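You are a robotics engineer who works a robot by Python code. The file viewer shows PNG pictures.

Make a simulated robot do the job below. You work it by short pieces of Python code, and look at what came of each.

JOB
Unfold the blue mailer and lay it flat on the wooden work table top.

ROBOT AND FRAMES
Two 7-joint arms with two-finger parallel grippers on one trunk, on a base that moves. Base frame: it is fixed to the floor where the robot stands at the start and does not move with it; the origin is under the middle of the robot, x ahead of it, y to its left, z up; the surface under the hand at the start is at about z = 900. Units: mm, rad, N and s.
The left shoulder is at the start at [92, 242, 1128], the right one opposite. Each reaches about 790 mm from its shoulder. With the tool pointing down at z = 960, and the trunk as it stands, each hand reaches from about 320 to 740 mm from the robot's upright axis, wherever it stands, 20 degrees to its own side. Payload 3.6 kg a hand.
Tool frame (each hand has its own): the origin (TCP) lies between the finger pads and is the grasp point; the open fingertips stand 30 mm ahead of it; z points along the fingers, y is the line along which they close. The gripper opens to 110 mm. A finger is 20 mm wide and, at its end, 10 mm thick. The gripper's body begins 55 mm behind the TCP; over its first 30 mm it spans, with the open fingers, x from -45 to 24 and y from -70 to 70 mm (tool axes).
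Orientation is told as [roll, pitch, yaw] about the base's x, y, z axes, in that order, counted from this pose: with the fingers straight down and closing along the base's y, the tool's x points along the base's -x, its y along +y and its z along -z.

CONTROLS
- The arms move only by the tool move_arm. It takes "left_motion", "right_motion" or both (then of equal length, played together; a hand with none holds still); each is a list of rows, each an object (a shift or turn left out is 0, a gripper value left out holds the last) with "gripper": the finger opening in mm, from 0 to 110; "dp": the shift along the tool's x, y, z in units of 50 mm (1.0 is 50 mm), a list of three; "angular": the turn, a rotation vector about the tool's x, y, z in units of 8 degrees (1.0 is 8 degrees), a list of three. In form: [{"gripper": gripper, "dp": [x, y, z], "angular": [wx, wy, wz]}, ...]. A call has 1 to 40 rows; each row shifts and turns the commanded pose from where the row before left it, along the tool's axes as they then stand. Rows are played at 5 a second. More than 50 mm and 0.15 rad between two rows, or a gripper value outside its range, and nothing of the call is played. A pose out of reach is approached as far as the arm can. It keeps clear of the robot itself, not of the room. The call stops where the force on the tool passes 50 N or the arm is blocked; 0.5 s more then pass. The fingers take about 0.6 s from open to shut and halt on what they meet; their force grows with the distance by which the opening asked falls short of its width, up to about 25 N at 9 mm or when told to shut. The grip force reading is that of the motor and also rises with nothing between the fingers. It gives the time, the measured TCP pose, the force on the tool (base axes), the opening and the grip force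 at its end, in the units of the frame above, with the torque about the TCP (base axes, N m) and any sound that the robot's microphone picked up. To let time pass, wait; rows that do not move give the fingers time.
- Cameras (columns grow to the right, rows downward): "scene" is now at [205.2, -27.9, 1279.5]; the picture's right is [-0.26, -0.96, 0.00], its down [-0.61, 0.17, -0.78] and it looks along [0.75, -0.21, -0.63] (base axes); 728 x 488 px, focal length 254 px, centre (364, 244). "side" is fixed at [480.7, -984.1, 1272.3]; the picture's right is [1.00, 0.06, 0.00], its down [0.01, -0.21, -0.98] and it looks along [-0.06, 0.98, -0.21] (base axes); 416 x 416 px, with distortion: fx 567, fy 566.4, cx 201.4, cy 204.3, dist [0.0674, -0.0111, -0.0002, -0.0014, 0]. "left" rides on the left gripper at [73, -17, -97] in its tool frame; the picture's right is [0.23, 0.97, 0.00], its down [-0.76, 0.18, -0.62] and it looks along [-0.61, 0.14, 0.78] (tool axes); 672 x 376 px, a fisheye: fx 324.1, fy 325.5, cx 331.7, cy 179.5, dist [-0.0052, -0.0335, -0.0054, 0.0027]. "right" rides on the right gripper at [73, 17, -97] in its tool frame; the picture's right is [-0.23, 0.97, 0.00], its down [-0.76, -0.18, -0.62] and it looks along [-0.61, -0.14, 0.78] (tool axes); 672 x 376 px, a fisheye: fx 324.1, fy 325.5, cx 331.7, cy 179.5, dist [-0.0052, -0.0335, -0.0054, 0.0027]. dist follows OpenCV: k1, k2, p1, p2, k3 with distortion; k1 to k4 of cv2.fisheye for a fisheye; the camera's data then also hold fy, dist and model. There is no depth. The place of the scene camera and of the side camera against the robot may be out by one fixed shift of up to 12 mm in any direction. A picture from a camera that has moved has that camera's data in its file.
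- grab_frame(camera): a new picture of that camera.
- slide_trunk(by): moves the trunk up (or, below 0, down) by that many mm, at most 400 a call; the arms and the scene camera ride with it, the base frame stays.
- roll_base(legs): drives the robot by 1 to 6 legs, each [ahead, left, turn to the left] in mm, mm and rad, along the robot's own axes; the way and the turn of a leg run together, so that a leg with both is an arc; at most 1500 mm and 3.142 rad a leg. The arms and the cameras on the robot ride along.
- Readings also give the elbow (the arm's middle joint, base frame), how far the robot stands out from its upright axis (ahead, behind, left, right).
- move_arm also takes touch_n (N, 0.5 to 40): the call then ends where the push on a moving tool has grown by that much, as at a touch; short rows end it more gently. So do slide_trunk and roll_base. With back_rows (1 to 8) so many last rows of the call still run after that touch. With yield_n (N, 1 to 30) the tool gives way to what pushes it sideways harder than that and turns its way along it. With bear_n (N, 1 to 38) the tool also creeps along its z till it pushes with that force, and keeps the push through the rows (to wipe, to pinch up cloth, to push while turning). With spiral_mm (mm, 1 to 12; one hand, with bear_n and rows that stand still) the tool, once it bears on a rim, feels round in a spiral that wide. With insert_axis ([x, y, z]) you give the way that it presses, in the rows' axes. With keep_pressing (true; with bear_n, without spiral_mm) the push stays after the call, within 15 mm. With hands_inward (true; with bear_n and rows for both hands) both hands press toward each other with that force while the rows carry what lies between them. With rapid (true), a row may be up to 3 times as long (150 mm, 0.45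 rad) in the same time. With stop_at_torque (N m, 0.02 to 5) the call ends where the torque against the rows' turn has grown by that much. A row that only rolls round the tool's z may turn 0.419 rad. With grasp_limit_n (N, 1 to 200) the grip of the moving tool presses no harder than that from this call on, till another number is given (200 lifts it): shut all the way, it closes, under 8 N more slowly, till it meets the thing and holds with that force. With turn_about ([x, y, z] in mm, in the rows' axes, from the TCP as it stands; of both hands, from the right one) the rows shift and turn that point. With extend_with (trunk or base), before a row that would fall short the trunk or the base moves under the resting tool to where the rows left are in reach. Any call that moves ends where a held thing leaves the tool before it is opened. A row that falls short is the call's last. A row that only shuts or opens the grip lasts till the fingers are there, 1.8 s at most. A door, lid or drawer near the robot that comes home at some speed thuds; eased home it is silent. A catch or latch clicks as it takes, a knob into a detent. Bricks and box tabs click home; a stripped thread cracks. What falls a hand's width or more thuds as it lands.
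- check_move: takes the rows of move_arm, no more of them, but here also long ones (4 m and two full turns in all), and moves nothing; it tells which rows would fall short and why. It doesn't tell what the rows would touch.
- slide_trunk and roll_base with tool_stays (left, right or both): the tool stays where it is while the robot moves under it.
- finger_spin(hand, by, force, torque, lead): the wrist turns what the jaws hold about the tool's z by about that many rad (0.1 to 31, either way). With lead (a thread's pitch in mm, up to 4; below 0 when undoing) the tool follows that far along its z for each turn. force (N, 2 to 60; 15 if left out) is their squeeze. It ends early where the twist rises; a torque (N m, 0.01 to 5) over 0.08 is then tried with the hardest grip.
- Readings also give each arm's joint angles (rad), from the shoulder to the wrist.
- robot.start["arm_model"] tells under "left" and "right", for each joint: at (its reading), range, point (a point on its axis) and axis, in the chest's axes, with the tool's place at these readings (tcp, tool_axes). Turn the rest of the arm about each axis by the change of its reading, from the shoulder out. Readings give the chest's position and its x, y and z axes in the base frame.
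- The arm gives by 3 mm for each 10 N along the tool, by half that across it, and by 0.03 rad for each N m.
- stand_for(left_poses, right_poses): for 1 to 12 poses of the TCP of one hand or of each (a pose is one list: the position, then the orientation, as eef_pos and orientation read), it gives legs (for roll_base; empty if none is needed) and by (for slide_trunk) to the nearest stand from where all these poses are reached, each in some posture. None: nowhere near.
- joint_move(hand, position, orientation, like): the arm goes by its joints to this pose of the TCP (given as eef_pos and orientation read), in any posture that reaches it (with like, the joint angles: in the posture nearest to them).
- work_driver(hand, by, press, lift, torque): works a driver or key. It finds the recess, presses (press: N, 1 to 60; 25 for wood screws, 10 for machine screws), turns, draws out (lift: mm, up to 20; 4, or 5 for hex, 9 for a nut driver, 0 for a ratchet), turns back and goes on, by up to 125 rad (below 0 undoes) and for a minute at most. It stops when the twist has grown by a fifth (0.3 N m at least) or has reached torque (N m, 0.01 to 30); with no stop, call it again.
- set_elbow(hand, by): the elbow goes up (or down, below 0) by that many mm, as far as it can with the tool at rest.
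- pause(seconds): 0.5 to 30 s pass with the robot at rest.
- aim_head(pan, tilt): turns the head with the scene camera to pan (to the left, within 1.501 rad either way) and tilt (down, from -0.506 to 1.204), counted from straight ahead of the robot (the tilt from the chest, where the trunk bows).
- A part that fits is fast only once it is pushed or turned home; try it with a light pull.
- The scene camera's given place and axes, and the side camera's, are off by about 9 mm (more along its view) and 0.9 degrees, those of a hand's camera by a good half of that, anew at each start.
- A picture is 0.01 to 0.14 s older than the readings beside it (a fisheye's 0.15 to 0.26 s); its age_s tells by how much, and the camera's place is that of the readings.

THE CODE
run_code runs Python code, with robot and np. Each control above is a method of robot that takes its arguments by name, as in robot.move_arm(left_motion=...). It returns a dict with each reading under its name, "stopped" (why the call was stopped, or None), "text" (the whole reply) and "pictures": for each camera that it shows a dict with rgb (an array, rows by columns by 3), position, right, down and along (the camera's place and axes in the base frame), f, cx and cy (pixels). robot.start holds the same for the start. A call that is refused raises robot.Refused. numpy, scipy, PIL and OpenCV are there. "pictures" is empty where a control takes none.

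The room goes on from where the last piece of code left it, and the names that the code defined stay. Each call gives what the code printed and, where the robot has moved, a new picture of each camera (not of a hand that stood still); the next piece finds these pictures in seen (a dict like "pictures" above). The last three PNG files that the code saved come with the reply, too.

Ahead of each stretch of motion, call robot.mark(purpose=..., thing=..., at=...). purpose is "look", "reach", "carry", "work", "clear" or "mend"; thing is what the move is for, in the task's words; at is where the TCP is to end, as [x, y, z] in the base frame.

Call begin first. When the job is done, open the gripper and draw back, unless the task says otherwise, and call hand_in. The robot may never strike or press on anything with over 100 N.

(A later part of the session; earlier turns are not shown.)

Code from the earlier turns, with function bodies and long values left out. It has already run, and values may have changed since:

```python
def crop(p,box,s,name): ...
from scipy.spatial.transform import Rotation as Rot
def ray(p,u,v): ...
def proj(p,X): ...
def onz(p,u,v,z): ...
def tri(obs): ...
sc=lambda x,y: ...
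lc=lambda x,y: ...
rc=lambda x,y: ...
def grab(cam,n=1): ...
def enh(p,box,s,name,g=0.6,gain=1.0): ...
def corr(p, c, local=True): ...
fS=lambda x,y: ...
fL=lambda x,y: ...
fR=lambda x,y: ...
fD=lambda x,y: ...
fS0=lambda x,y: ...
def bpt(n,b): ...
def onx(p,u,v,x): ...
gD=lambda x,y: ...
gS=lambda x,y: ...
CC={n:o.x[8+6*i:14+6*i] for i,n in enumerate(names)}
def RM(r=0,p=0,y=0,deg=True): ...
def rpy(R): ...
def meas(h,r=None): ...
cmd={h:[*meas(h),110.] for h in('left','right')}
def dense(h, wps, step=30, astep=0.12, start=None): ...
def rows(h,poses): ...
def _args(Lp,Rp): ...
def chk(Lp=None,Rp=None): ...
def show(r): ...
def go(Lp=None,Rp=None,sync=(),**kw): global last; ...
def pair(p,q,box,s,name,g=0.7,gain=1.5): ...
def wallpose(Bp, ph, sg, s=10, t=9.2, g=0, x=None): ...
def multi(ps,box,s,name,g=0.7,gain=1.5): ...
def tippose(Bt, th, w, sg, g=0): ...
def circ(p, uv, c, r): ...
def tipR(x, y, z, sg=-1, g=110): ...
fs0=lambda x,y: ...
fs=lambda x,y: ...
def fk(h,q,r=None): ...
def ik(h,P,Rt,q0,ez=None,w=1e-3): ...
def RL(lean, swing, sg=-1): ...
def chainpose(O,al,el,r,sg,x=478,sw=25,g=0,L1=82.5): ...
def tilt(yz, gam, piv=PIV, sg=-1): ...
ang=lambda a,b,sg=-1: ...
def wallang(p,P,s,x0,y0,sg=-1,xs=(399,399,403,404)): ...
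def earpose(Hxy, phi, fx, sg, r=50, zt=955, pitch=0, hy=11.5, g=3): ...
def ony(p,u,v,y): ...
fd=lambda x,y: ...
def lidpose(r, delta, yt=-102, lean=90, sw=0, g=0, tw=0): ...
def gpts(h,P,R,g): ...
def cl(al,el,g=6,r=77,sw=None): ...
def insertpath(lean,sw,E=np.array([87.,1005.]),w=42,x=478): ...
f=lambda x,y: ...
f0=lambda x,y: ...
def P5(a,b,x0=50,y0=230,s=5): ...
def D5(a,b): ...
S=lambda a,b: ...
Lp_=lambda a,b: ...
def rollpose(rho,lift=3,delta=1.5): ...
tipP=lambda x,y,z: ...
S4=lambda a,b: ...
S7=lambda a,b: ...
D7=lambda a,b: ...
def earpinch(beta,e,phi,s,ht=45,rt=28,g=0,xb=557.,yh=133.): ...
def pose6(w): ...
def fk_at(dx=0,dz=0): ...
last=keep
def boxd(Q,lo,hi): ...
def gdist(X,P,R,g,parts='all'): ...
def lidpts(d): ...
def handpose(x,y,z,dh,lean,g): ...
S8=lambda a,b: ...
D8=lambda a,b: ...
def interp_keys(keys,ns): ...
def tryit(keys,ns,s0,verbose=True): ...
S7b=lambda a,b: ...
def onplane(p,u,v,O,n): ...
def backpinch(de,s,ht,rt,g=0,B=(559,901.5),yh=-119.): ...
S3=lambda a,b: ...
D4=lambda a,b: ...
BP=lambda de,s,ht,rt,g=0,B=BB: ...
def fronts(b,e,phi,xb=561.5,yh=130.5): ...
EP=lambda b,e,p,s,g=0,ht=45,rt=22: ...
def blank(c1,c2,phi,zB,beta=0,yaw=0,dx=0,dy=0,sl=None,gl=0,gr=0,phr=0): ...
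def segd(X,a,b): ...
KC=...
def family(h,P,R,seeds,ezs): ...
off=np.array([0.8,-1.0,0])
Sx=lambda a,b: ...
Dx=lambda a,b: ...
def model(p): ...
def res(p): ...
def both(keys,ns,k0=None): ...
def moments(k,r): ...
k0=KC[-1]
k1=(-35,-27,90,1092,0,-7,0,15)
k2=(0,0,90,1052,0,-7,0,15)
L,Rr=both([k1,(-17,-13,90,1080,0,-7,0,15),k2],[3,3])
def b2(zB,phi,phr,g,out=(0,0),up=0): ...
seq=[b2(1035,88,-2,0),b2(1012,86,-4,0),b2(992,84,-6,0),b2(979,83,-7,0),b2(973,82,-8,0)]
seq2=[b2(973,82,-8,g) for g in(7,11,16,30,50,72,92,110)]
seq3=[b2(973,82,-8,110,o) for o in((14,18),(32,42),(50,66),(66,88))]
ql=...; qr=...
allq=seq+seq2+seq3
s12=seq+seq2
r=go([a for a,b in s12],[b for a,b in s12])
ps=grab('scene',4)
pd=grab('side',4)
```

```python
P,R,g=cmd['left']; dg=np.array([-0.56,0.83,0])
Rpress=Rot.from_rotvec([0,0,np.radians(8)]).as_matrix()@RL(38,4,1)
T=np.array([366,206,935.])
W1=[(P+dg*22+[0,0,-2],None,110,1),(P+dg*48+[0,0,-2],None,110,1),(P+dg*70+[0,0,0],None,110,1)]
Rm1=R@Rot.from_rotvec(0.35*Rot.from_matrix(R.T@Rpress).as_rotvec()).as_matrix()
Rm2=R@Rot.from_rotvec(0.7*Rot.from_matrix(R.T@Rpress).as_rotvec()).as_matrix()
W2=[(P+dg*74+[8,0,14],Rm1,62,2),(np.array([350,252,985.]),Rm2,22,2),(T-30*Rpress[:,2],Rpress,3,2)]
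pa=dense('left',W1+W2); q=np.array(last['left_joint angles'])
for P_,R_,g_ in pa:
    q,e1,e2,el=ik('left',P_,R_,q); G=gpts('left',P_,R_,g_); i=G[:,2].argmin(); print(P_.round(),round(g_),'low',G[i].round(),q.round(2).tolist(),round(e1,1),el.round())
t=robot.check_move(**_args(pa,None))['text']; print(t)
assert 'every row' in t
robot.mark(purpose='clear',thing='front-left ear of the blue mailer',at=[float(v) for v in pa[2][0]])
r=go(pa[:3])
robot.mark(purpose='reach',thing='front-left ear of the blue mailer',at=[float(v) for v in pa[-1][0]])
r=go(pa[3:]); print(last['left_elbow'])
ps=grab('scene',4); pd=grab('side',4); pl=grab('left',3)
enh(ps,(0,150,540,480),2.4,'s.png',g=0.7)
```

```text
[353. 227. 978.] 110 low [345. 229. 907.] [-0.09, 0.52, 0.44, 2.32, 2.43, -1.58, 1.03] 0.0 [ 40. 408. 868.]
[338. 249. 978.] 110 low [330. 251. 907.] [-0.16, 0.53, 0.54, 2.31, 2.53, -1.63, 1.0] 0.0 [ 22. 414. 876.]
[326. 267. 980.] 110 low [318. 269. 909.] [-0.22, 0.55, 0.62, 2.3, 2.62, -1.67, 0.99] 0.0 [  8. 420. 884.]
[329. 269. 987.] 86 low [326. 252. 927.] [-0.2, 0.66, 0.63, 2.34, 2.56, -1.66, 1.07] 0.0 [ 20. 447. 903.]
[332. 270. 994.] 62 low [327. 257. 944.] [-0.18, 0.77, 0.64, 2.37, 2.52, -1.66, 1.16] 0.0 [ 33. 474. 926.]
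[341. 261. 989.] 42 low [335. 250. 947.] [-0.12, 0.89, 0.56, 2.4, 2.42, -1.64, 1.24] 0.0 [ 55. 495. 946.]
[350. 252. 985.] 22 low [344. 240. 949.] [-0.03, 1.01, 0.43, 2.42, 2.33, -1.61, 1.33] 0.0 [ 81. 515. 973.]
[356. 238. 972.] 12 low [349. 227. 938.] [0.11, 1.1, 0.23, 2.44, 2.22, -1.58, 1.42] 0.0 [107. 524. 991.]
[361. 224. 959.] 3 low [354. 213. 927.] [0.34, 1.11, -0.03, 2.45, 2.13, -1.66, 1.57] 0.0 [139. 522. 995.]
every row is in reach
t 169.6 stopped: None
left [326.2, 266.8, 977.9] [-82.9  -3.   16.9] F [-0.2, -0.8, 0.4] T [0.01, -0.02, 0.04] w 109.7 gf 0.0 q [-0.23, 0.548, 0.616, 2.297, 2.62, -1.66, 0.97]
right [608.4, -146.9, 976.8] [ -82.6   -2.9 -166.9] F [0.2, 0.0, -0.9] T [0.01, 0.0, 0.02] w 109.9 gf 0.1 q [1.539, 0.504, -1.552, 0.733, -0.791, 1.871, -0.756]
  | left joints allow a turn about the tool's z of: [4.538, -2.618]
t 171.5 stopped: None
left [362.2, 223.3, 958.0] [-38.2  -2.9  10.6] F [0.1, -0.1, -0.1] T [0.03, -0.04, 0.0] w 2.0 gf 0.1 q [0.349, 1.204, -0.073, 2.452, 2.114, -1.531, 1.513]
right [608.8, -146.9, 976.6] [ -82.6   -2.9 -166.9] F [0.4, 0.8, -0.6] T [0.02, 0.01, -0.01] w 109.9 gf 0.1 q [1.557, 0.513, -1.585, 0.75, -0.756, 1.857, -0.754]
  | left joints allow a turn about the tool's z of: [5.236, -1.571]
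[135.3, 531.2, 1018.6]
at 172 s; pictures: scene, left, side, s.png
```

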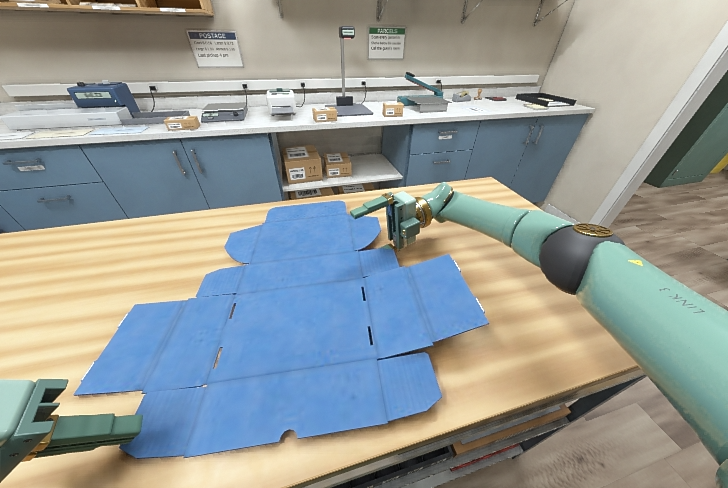

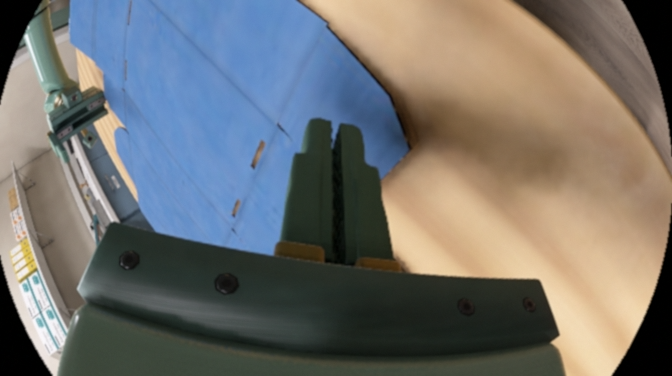

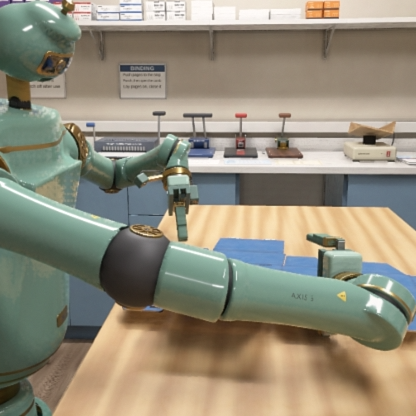

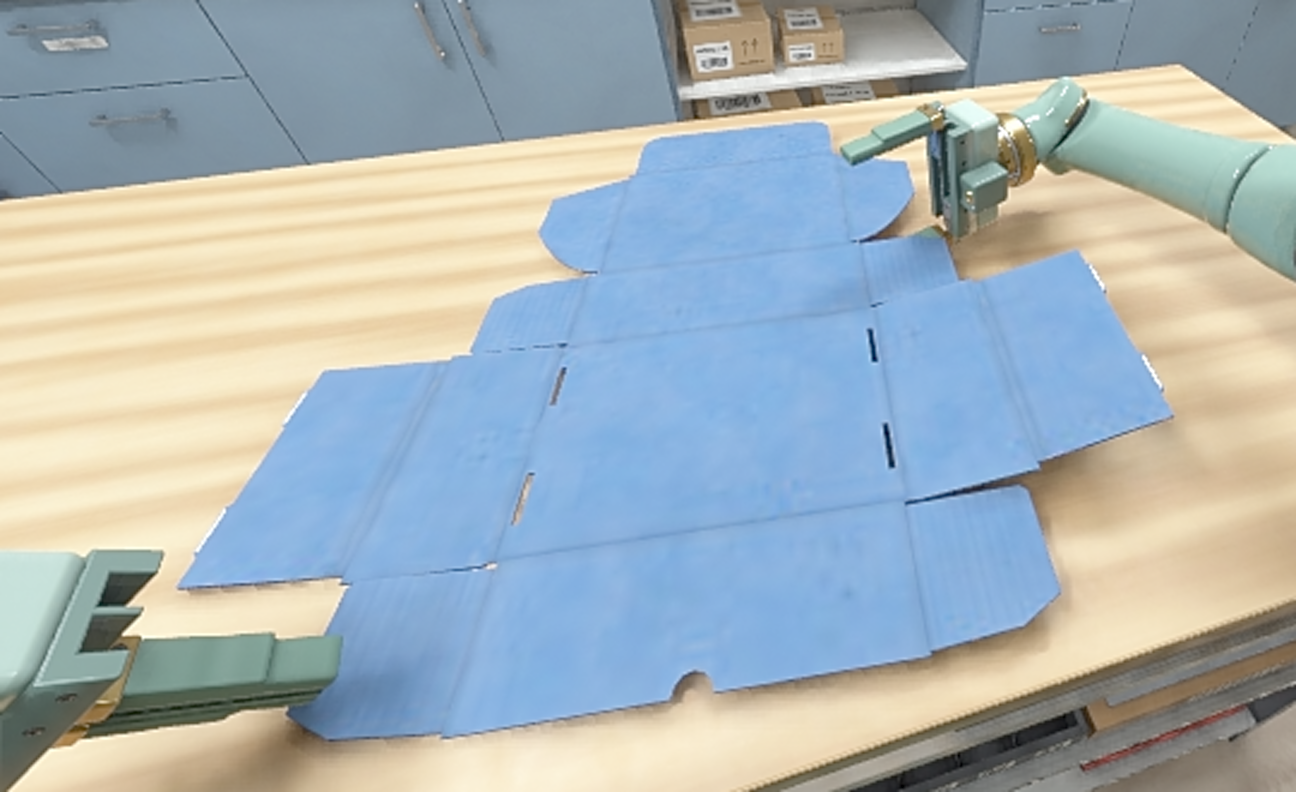

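```python
P,R,g=cmd['left']
robot.mark(purpose='work',thing='front-left ear of the blue mailer',at=[float(v) for v in P+[0,-2,-24]])
r=go(dense('left',[(P+[0,-2,-17],None,None,1)]))
r=go(dense('left',[(P+[0,-2,-29],None,None,3)]),touch_n=4)
P,R,g=cmd['right']; ey=np.array([np.sin(np.radians(7)),np.cos(np.radians(7)),0])
W=[(P-ey*d+[0,0,z],None,110,1) for d,z in((18,-1),(42,-1),(66,-1),(88,0))]
robot.mark(purpose='clear',thing='back-right ear of the blue mailer',at=[float(v) for v in W[-1][0]])
r=go(None,dense('right',W)); print(last['right_elbow'])
ps=grab('scene',6); pd=grab('side',6); pr=grab('right',3)
enh(ps,(0,150,540,480),2.4,'s.png',g=0.7)
enh(pd,(60,200,416,400),3.5,'d.png',g=0.7)
enh(pr,(300,0,672,260),3,'r.png',g=0.7)
```

```text
t 172.1 stopped: None
left [361.9, 220.3, 939.6] [-38.3  -2.9  10.5] F [0.3, -1.2, 0.8] T [-0.01, 0.0, 0.02] w 2.0 gf 0.0 q [0.302, 1.171, -0.087, 2.447, 2.051, -1.517, 1.485]
right [608.6, -146.8, 976.7] [ -82.6   -2.9 -166.9] F [-0.4, 0.0, -0.7] T [0.02, -0.03, 0.02] w 109.9 gf 0.1 q [1.557, 0.513, -1.585, 0.75, -0.756, 1.857, -0.754]
  | left joints allow a turn about the tool's z of: [5.236, -1.571]
t 173.4 stopped: stopped in row 3 (left hand): the force on the tool changed by as much as was asked; the commanded pose now lies on the row's line, as far along as the tool got
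left [361.3, 220.6, 933.7] [-38.4  -2.9  10.6] F [1.4, -0.4, 0.6] T [-0.04, -0.02, 0.03] w 1.6 gf 0.1 q [0.272, 1.168, -0.082, 2.443, 2.03, -1.503, 1.464]
right [608.5, -146.9, 976.7] [ -82.6   -2.9 -166.9] F [0.2, 0.0, -1.4] T [-0.01, -0.01, -0.01] w 109.9 gf 0.0 q [1.557, 0.513, -1.585, 0.75, -0.756, 1.857, -0.754]
  | left joints allow a turn about the tool's z of: [5.236, -1.571]
  | stopped in row 3 (left hand): the force on the tool changed by as much as was asked; the commanded pose now lies on the row's line, as far along as the tool got
t 174.6 stopped: None
left [361.2, 220.7, 933.6] [-38.3  -2.9  10.5] F [-0.8, -0.8, 2.2] T [-0.04, 0.03, 0.03] w 1.7 gf 0.0 q [0.274, 1.168, -0.084, 2.443, 2.03, -1.504, 1.464]
right [597.8, -235.8, 977.3] [ -82.7   -2.9 -167. ] F [0.4, -0.7, 0.0] T [-0.01, 0.0, 0.01] w 109.9 gf 0.0 q [1.567, 0.602, -1.627, 0.618, -0.901, 2.176, -0.979]
  | right joints allow a turn about the tool's z of: [4.189, -2.094]
[362.3, -393.1, 1071.6]
at 175 s; pictures: scene, right, left, side, s.png, d.png, r.png
```

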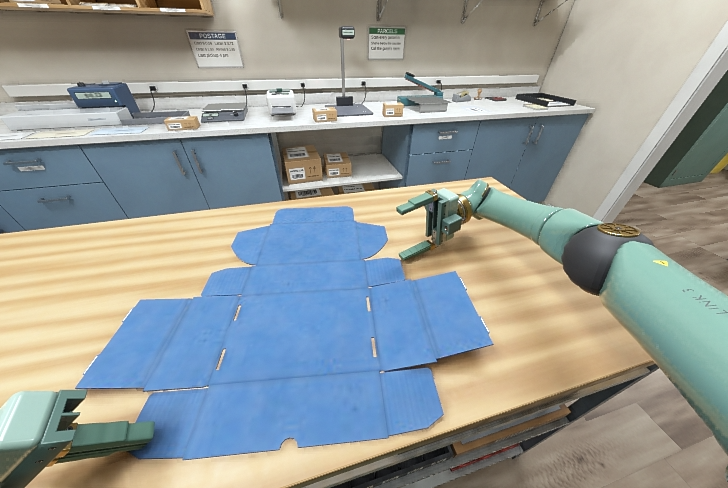

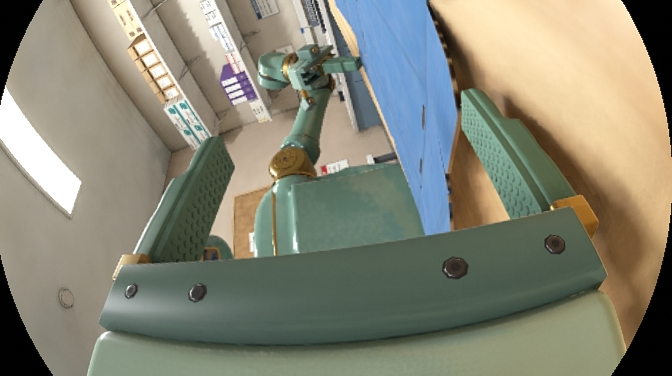

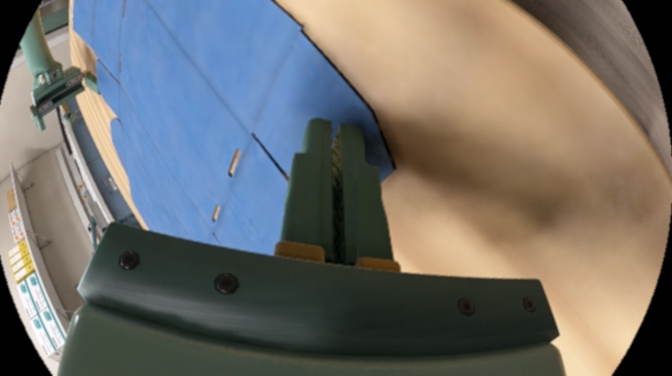

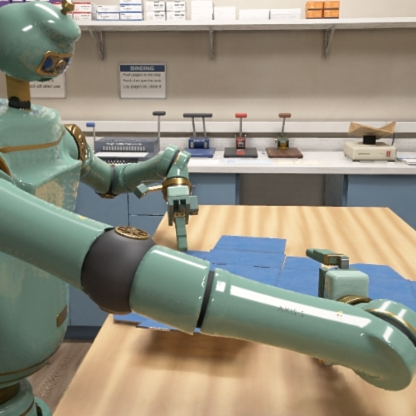

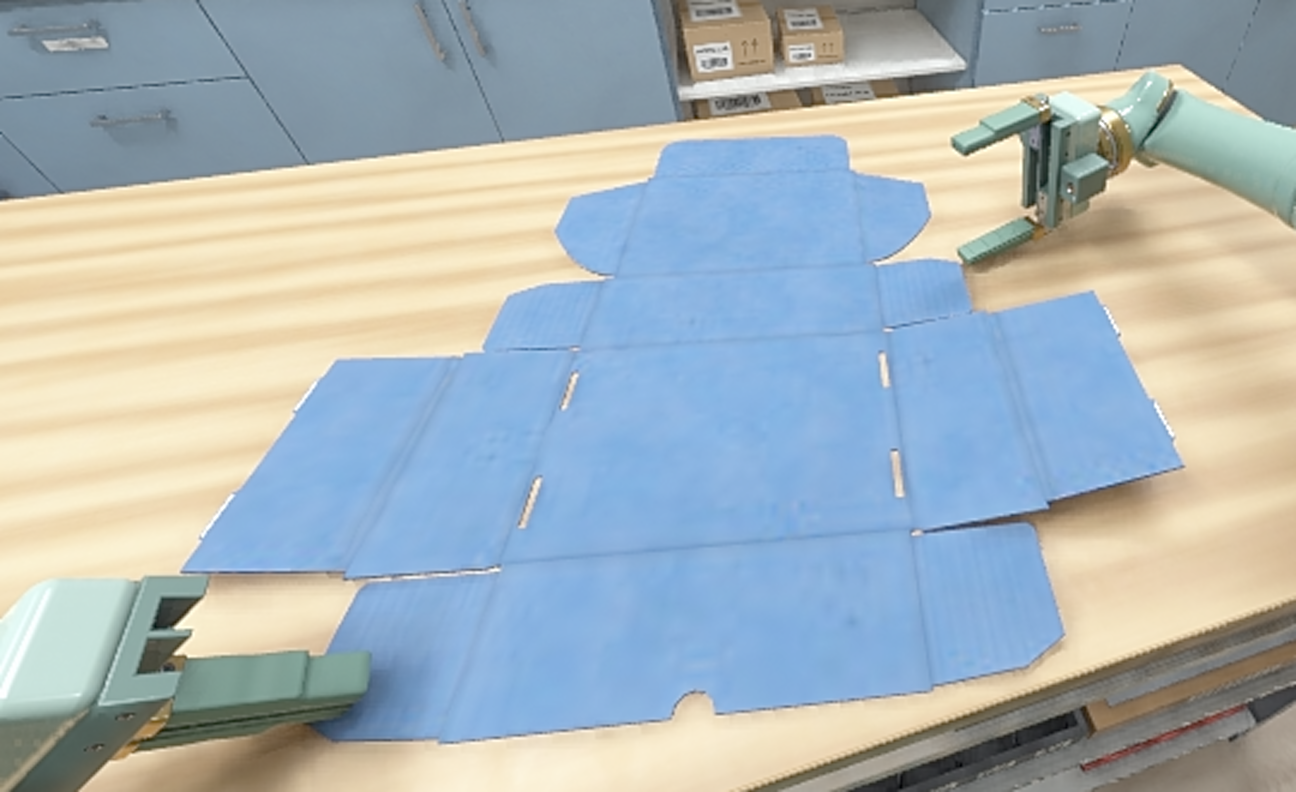

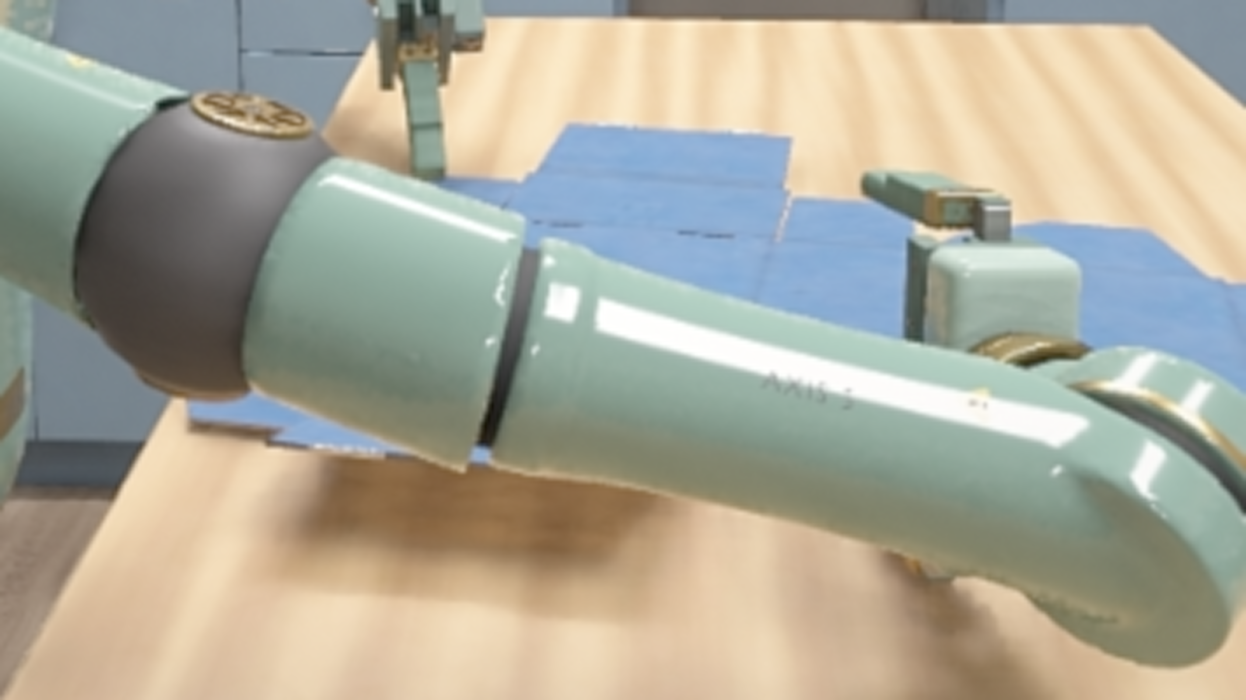

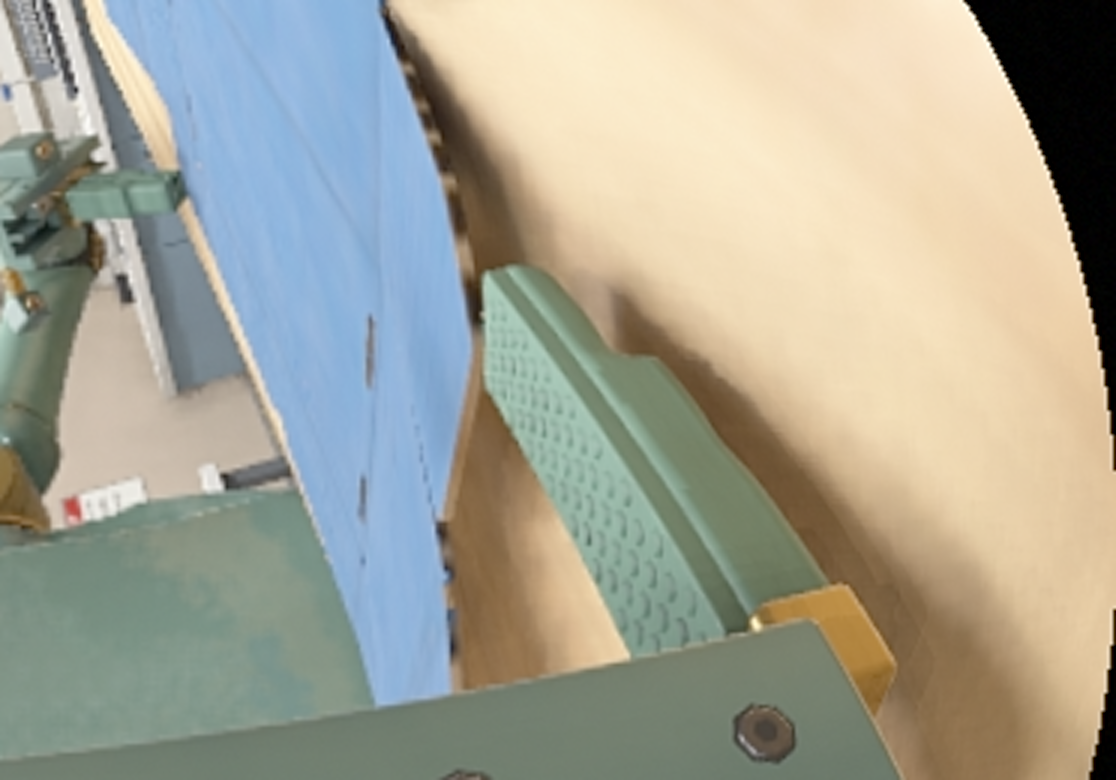

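```python
c=corr(ps,CC['scene']); cd=corr(pd,CC['side']); cR=corr(pr,CC['right'])
Sy=lambda a,b:P5(a,b,0,150,2.4); Dy=lambda a,b:P5(a,b,60,200,3.5)
for n,(a,b),z in [('FR ear corner',(1030,667),905),('FR ear tip',(1063,636),905),('front wall R',(932,690),903),('front wall L',(440,742),903),('A L',(500,568),903),('A R',(912,532),903),('B L',(577,349),903),('B R',(884,329),903),('tuck L',(668,141),903),('tuck R',(842,137),903),('table front',(1040,690),900),('table front',(750,790),900),('table front',(1296,597),900),('table far',(680,122),900),('table far',(900,95),900)]:
    print(n,onz(c,*Sy(a,b),z))
print('right wall edge front',tri([(c,*Sy(1183,466)),(cd,*Dy(266,444))]))
print('FR ear',tri([(c,*Sy(1063,636)),(cd,*Dy(190,420))]))
print('left wall edge',tri([(c,*Sy(182,572)),(cd,*Dy(570,124))]),tri([(c,*Sy(335,360)),(cd,*Dy(792,137))]))
Ry=lambda a,b:P5(a,b,300,0,3)
print('BR ear tip bottom',tri([(c,*Sy(972,311)),(cR,*Ry(443,520))]),'tip top',tri([(c,*Sy(961,264)),(cR,*Ry(474,330))]))
```

```text
FR ear corner [ 283.4 -132.8  905. ]
FR ear tip [ 291.7 -156.8  905. ]
front wall R [288.1 -79.6 903. ]
front wall L [331.8 160.7 903. ]
A L [411.5 147.9 903. ]
A R [367.6 -94.5 903. ]
B L [575.2 120.6 903. ]
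B R [ 531.8 -123.5  903. ]
tuck L [887.1  46.7 903. ]
tuck R [ 843.  -159.1  903. ]
table front [ 273.8 -134.7  900. ]
table front [274.7  16.2 900. ]
table front [ 275.  -299.6  900. ]
table far [936.6  31.9 900. ]
table far [ 937.2 -262.8  900. ]
right wall edge front (array([ 346.1, -260.6,  940.9]), [0.0, 0.0])
FR ear (array([ 292.2, -156.9,  904.5]), [0.3, 0.3])
left wall edge (array([450.7, 317.4, 914.1]), [0.1, 0.1]) (array([598.3, 291.4, 915.1]), [1.0, 1.0])
BR ear tip bottom (array([ 520.8, -196.2,  916.1]), [0.1, 0.1]) tip top (array([ 580. , -207.3,  915.6]), [2.7, 2.7])
at 175 s; pictures: none, as the robot has not moved
```

```python
P,R,g=cmd['right']
ax=R[:,0].copy(); ax[2]=0; ax/=np.linalg.norm(ax)
rot=lambda d:Rot.from_rotvec(ax*np.radians(-d)).as_matrix()@R
Rq=rot(48); print(Rq.round(2))
def lowpose(h,X,R,g=3):
    G=gpts(h,np.zeros(3),R,g); G=G[np.isclose((G@R)[:,2],30)]; z=G[:,2].min(); m=G[:,2]<z+2.5
    return (np.array(X,float)-np.r_[G[m,:2].mean(0),z],R,g)
e_hi=lowpose('right',(562,-190,930),Rq)
W=[(P-ey*12+[0,0,2],None,110,1),(P-ey*16+[-4,0,16],rot(14),70,2),(P+[-16,6,10],rot(31),26,2),(*e_hi,2)]
paR=dense('right',W)
rest=dense('right',[(*lowpose('right',(562,-190,903),Rq),2),(*lowpose('right',(562,-190,925),Rq),2),(*lowpose('right',(520,-225,960),Rq),2),(*lowpose('right',(440,-262,962),Rq),3),(*lowpose('right',(424,-263,945),Rq),1),(*lowpose('right',(424,-263,903),Rq),2)],start=paR[-1])
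q=np.array(last['right_joint angles'])
for P_,R_,g_ in paR+rest:
    q,e1,e2,el=ik('right',P_,R_,q); G=gpts('right',P_,R_,g_); i=G[:,2].argmin(); print(P_.round(),round(g_),'low',G[i].round(),q.round(2).tolist(),round(e1,1),el.round())
print(robot.check_move(**_args(None,paR+rest))['text'])
```

```text
[[ 1.   0.1 -0.1]
 [ 0.2 -0.8  0.6]
 [-0.  -0.6 -0.8]]
[ 596. -245.  979.] 110 low [ 604. -247.  908.] [1.57, 0.61, -1.63, 0.61, -0.91, 2.2, -1.01] 0.0 [ 359. -397. 1071.]
[ 593. -247.  986.] 90 low [ 598. -230.  924.] [1.63, 0.68, -1.65, 0.74, -0.94, 2.07, -0.89] 0.0 [ 351. -414. 1088.]
[ 591. -248.  993.] 70 low [ 597. -236.  939.] [1.69, 0.72, -1.67, 0.84, -0.98, 1.98, -0.78] 0.0 [ 345. -426. 1105.]
[ 586. -238.  990.] 48 low [ 593. -227.  945.] [1.75, 0.76, -1.68, 1.0, -1.04, 1.82, -0.63] 0.0 [ 339. -436. 1118.]
[ 581. -227.  987.] 26 low [ 589. -216.  950.] [1.8, 0.78, -1.71, 1.13, -1.12, 1.71, -0.48] 0.0 [ 335. -440. 1131.]
[ 573. -212.  974.] 14 low [ 581. -202.  940.] [1.85, 0.79, -1.75, 1.26, -1.21, 1.59, -0.32] 0.0 [ 334. -442. 1140.]
[ 564. -197.  962.] 3 low [ 573. -188.  930.] [1.89, 0.77, -1.79, 1.38, -1.31, 1.51, -0.15] 0.0 [ 336. -438. 1150.]
[ 564. -197.  948.] 3 low [ 573. -188.  916.] [1.86, 0.77, -1.79, 1.38, -1.31, 1.48, -0.15] 0.0 [ 337. -438. 1144.]
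[ 564. -197.  935.] 3 low [ 573. -188.  903.] [1.84, 0.77, -1.8, 1.37, -1.31, 1.46, -0.16] 0.0 [ 338. -437. 1137.]
[ 564. -197.  946.] 3 low [ 573. -188.  914.] [1.86, 0.77, -1.79, 1.38, -1.31, 1.48, -0.16] 0.0 [ 337. -438. 1142.]
[ 564. -197.  957.] 3 low [ 573. -188.  925.] [1.88, 0.77, -1.79, 1.38, -1.31, 1.5, -0.15] 0.0 [ 336. -438. 1148.]
[ 543. -215.  974.] 3 low [ 552. -205.  942.] [1.92, 0.86, -1.79, 1.49, -1.33, 1.52, -0.13] 0.0 [ 317. -460. 1156.]
[ 522. -232.  992.] 3 low [ 531. -223.  960.] [1.97, 0.95, -1.79, 1.58, -1.34, 1.56, -0.12] 0.0 [ 295. -478. 1163.]
[ 496. -244.  992.] 3 low [ 504. -235.  961.] [1.99, 1.04, -1.8, 1.69, -1.35, 1.55, -0.09] 0.0 [ 272. -497. 1161.]
[ 469. -257.  993.] 3 low [ 477. -248.  961.] [2.01, 1.14, -1.8, 1.8, -1.37, 1.56, -0.08] 0.0 [ 247. -513. 1158.]
[ 442. -269.  994.] 3 low [ 451. -260.  962.] [2.03, 1.23, -1.81, 1.9, -1.39, 1.57, -0.07] 0.0 [ 221. -526. 1154.]
[ 426. -270.  977.] 3 low [ 435. -261.  945.] [2.0, 1.28, -1.82, 1.96, -1.4, 1.52, -0.05] 0.0 [ 209. -532. 1148.]
[ 426. -270.  956.] 3 low [ 435. -261.  924.] [1.96, 1.28, -1.84, 1.96, -1.41, 1.47, -0.05] 0.0 [ 210. -532. 1142.]
[ 426. -270.  935.] 3 low [ 435. -261.  903.] [1.92, 1.27, -1.86, 1.96, -1.41, 1.41, -0.06] 0.0 [ 212. -531. 1137.]
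every row is in reach
at 175 s; pictures: scene, side
```

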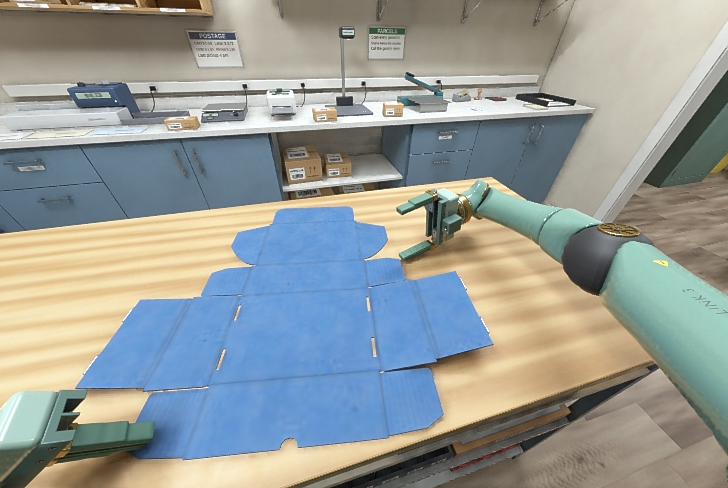

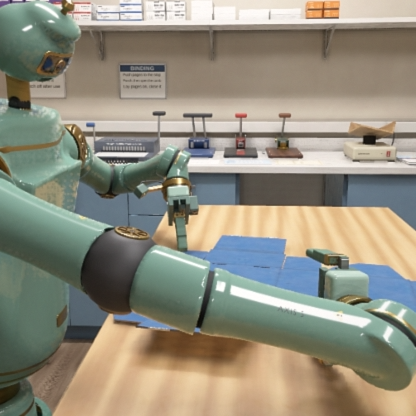

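```python
PL_,RL0,_=cmd['left']
l_hi=lowpose('left',(522,291,928),RL0)
WL=[(PL_,None,3,2),(PL_+[0,0,12],None,3,3),(PL_+[20,12,30],None,3,1),(l_hi[0]+[-40,-20,8],None,3,3),(*l_hi,2)]
paL=dense('left',WL)
robot.mark(purpose='reach',thing='back-right ear of the blue mailer',at=[float(v) for v in paR[-1][0]])
r=go(paL[:7],paR)
pr2=dense('right',[(*lowpose('right',(562,-190,912),Rq),1),(*lowpose('right',(562,-190,902.5),Rq),2),(None,None,None,1),(*lowpose('right',(562,-190,915),Rq),3),(*lowpose('right',(552,-198,938),Rq),1)])
robot.mark(purpose='work',thing='back-right ear of the blue mailer',at=[float(v) for v in pr2[2][0]])
r=go(paL[7:],pr2)
pr3=dense('right',[(*lowpose('right',(520,-225,956),Rq),1),(*lowpose('right',(445,-258,958),Rq),2),(*lowpose('right',(426,-263,950),Rq),1)])
robot.mark(purpose='reach',thing='right side wall of the blue mailer',at=[float(v) for v in pr3[-1][0]])
r=go(None,pr3)
ps=grab('scene',6); pd=grab('side',6)
enh(ps,(0,150,600,480),2.2,'s.png',g=0.7)
enh(pd,(60,200,416,400),3.5,'d.png',g=0.7)
```

```text
t 176.4 stopped: None
left [413.5, 248.1, 965.5] [-38.3  -2.8  10.5] F [0.4, -0.1, 0.3] T [-0.03, 0.01, 0.03] w 2.1 gf 0.1 q [0.569, 1.161, -0.209, 2.234, 2.217, -1.641, 1.433]
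right [565.9, -200.0, 962.0] [ -34.1   -1.8 -169.3] F [-0.6, 0.3, -0.6] T [0.0, -0.03, -0.02] w 3.4 gf 0.1 q [1.918, 0.77, -1.831, 1.381, -1.285, 1.496, -0.157]
  | left joints allow a turn about the tool's z of: [5.236, -1.745]
  | right joints allow a turn about the tool's z of: [3.316, -2.793]
t 178.5 stopped: None
left [517.7, 300.1, 959.9] [-38.3  -2.8  10.5] F [0.6, -0.8, -0.2] T [0.01, -0.03, -0.01] w 2.1 gf 0.1 q [0.894, 0.97, -0.396, 1.735, 2.272, -1.883, 1.271]
right [554.7, -206.3, 968.8] [ -34.4   -1.9 -169.4] F [0.4, -0.1, 0.6] T [0.02, 0.01, 0.02] w 3.4 gf 0.1 q [1.93, 0.808, -1.822, 1.422, -1.295, 1.51, -0.148]
  | left joints allow a turn about the tool's z of: [4.887, -1.92]
  | right joints allow a turn about the tool's z of: [3.316, -2.793]
t 179.7 stopped: None
left [517.3, 300.1, 960.2] [-38.3  -2.8  10.5] F [-0.2, -0.1, 0.7] T [0.02, -0.01, 0.02] w 2.1 gf 0.0 q [0.894, 0.97, -0.396, 1.735, 2.272, -1.883, 1.271]
right [430.1, -270.3, 982.6] [ -34.6   -1.9 -169. ] F [-0.4, 0.0, 0.2] T [0.01, 0.02, -0.03] w 3.4 gf 0.0 q [2.021, 1.269, -1.826, 1.944, -1.396, 1.545, -0.061]
  | right joints allow a turn about the tool's z of: [2.967, -2.793]
at 180 s; pictures: scene, right, left, side, s.png, d.png
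```

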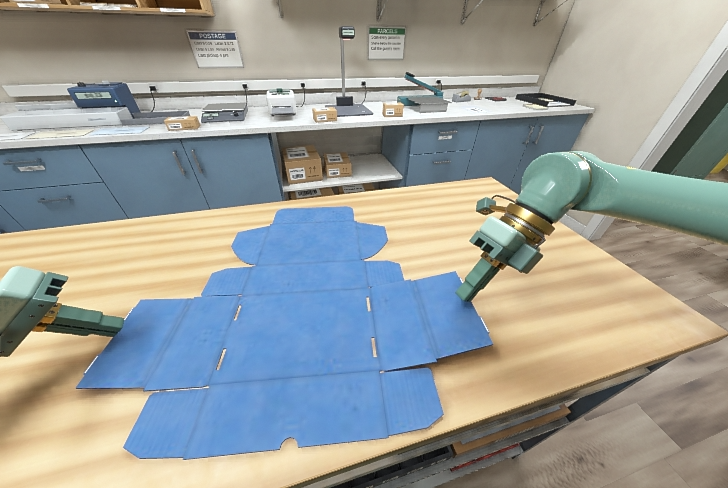

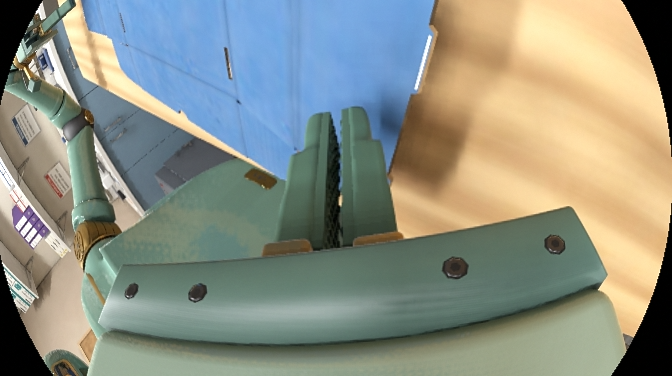

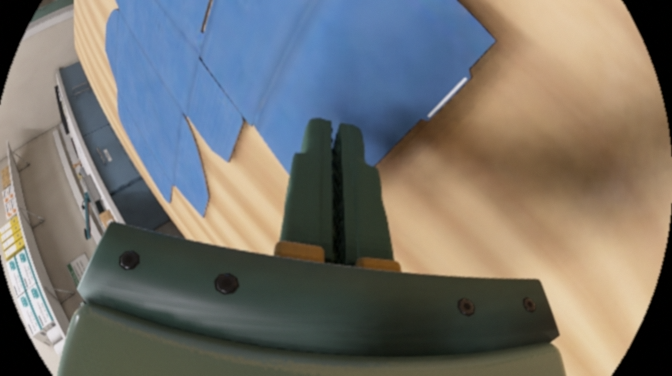

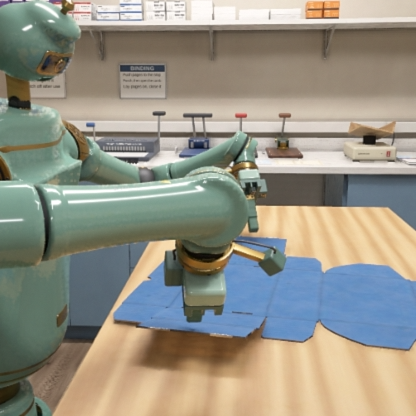

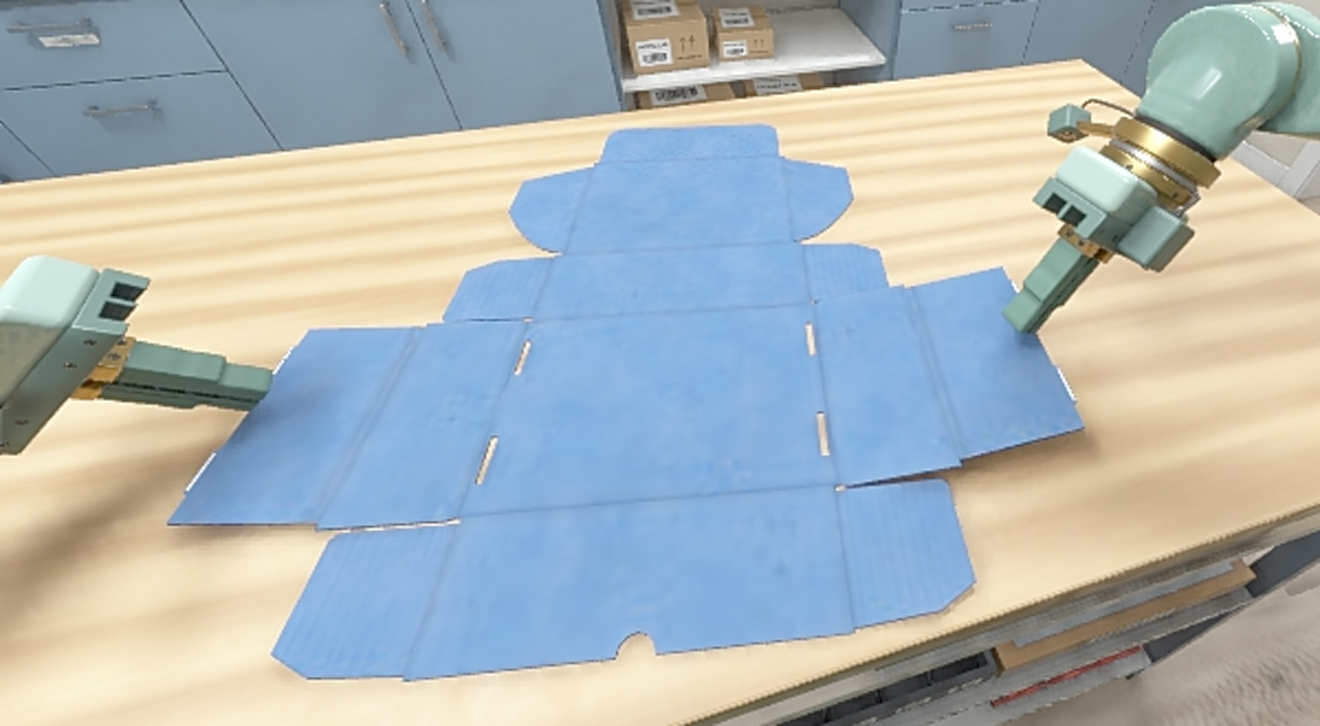

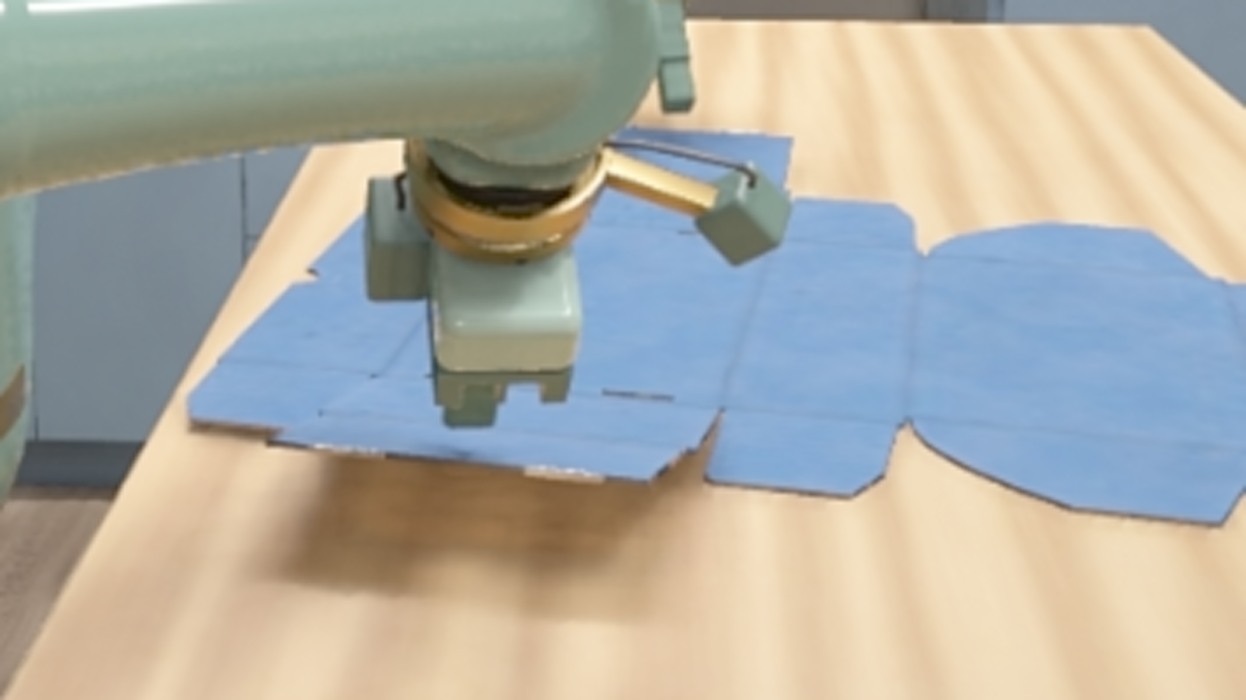

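```python
LP=lambda x,y,z:lowpose('left',(x,y,z),RL0); RP=lambda x,y,z:lowpose('right',(x,y,z),Rq)
pl_=dense('left',[(*LP(522,291,924),1),(*LP(522,291,912),1),(*LP(522,291,905),1),(*LP(522,291,901.5),2)])
pr_=dense('right',[(*RP(424,-263,932),1),(*RP(424,-263,915),1),(*RP(424,-263,906),1),(*RP(424,-263,902),2)])
robot.mark(purpose='work',thing='side walls of the blue mailer',at=[float(v) for v in pr_[-1][0]])
r=go(pl_,pr_)
pl_=dense('left',[(*LP(537,293,901.5),3)]); pr_=dense('right',[(*RP(447,-261,902),3)])
robot.mark(purpose='carry',thing='the blue mailer, in from the table edge',at=[float(v) for v in pr_[-1][0]])
r=go(pl_,pr_)
pl_=dense('left',[(*LP(537,293,914),4),(*LP(537,293,932),4),(*LP(537,297,952),1)]); pr_=dense('right',[(*RP(447,-261,914),4),(*RP(447,-261,934),4),(*RP(447,-265,954),1)])
robot.mark(purpose='clear',thing='the blue mailer',at=[float(v) for v in pr_[-1][0]])
r=go(pl_,pr_)
ps=grab('scene',6); pd=grab('side',6)
enh(ps,(0,150,600,480),2.2,'s.png',g=0.7)
enh(pd,(60,200,416,400),3.5,'d.png',g=0.7)
```

```text
t 181.1 stopped: None
left [519.7, 301.7, 934.1] [-38.4  -3.   10.6] F [0.5, -0.8, 2.1] T [-0.06, -0.02, -0.03] w 1.8 gf 0.1 q [0.831, 0.949, -0.382, 1.716, 2.215, -1.841, 1.203]
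right [427.4, -272.8, 934.7] [ -34.6   -2.  -169. ] F [0.5, -0.7, 1.0] T [-0.02, -0.05, 0.0] w 3.3 gf 0.1 q [1.95, 1.264, -1.899, 1.944, -1.391, 1.408, -0.077]
  | left joints allow a turn about the tool's z of: [4.712, -1.92]
  | right joints allow a turn about the tool's z of: [3.142, -2.793]
t 182.2 stopped: None
left [533.7, 302.3, 934.1] [-38.3  -2.9  10.4] F [0.7, -0.6, 2.1] T [0.01, 0.02, -0.03] w 1.9 gf 0.1 q [0.883, 0.918, -0.412, 1.649, 2.213, -1.868, 1.192]
right [449.9, -269.2, 934.5] [ -34.6   -2.1 -169. ] F [0.8, 0.5, 0.7] T [0.01, -0.02, 0.0] w 3.3 gf 0.0 q [1.932, 1.196, -1.885, 1.852, -1.37, 1.421, -0.108]
  | left joints allow a turn about the tool's z of: [4.712, -1.92]
  | right joints allow a turn about the tool's z of: [3.142, -2.793]
t 184.6 stopped: None
left [535.3, 305.6, 985.0] [-38.3  -2.9  10.4] F [0.3, 0.9, 0.0] T [-0.01, -0.01, 0.0] w 2.0 gf 0.0 q [1.025, 0.956, -0.445, 1.663, 2.334, -1.958, 1.314]
right [450.4, -273.7, 985.0] [ -34.6   -2.1 -169. ] F [-0.1, 0.1, 0.1] T [0.0, 0.0, 0.0] w 3.7 gf 0.0 q [2.087, 1.21, -1.894, 1.857, -1.356, 1.555, -0.108]
  | left joints allow a turn about the tool's z of: [4.887, -1.92]
  | right joints allow a turn about the tool's z of: [3.142, -2.793]
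at 185 s; pictures: scene, right, left, side, s.png, d.png
```

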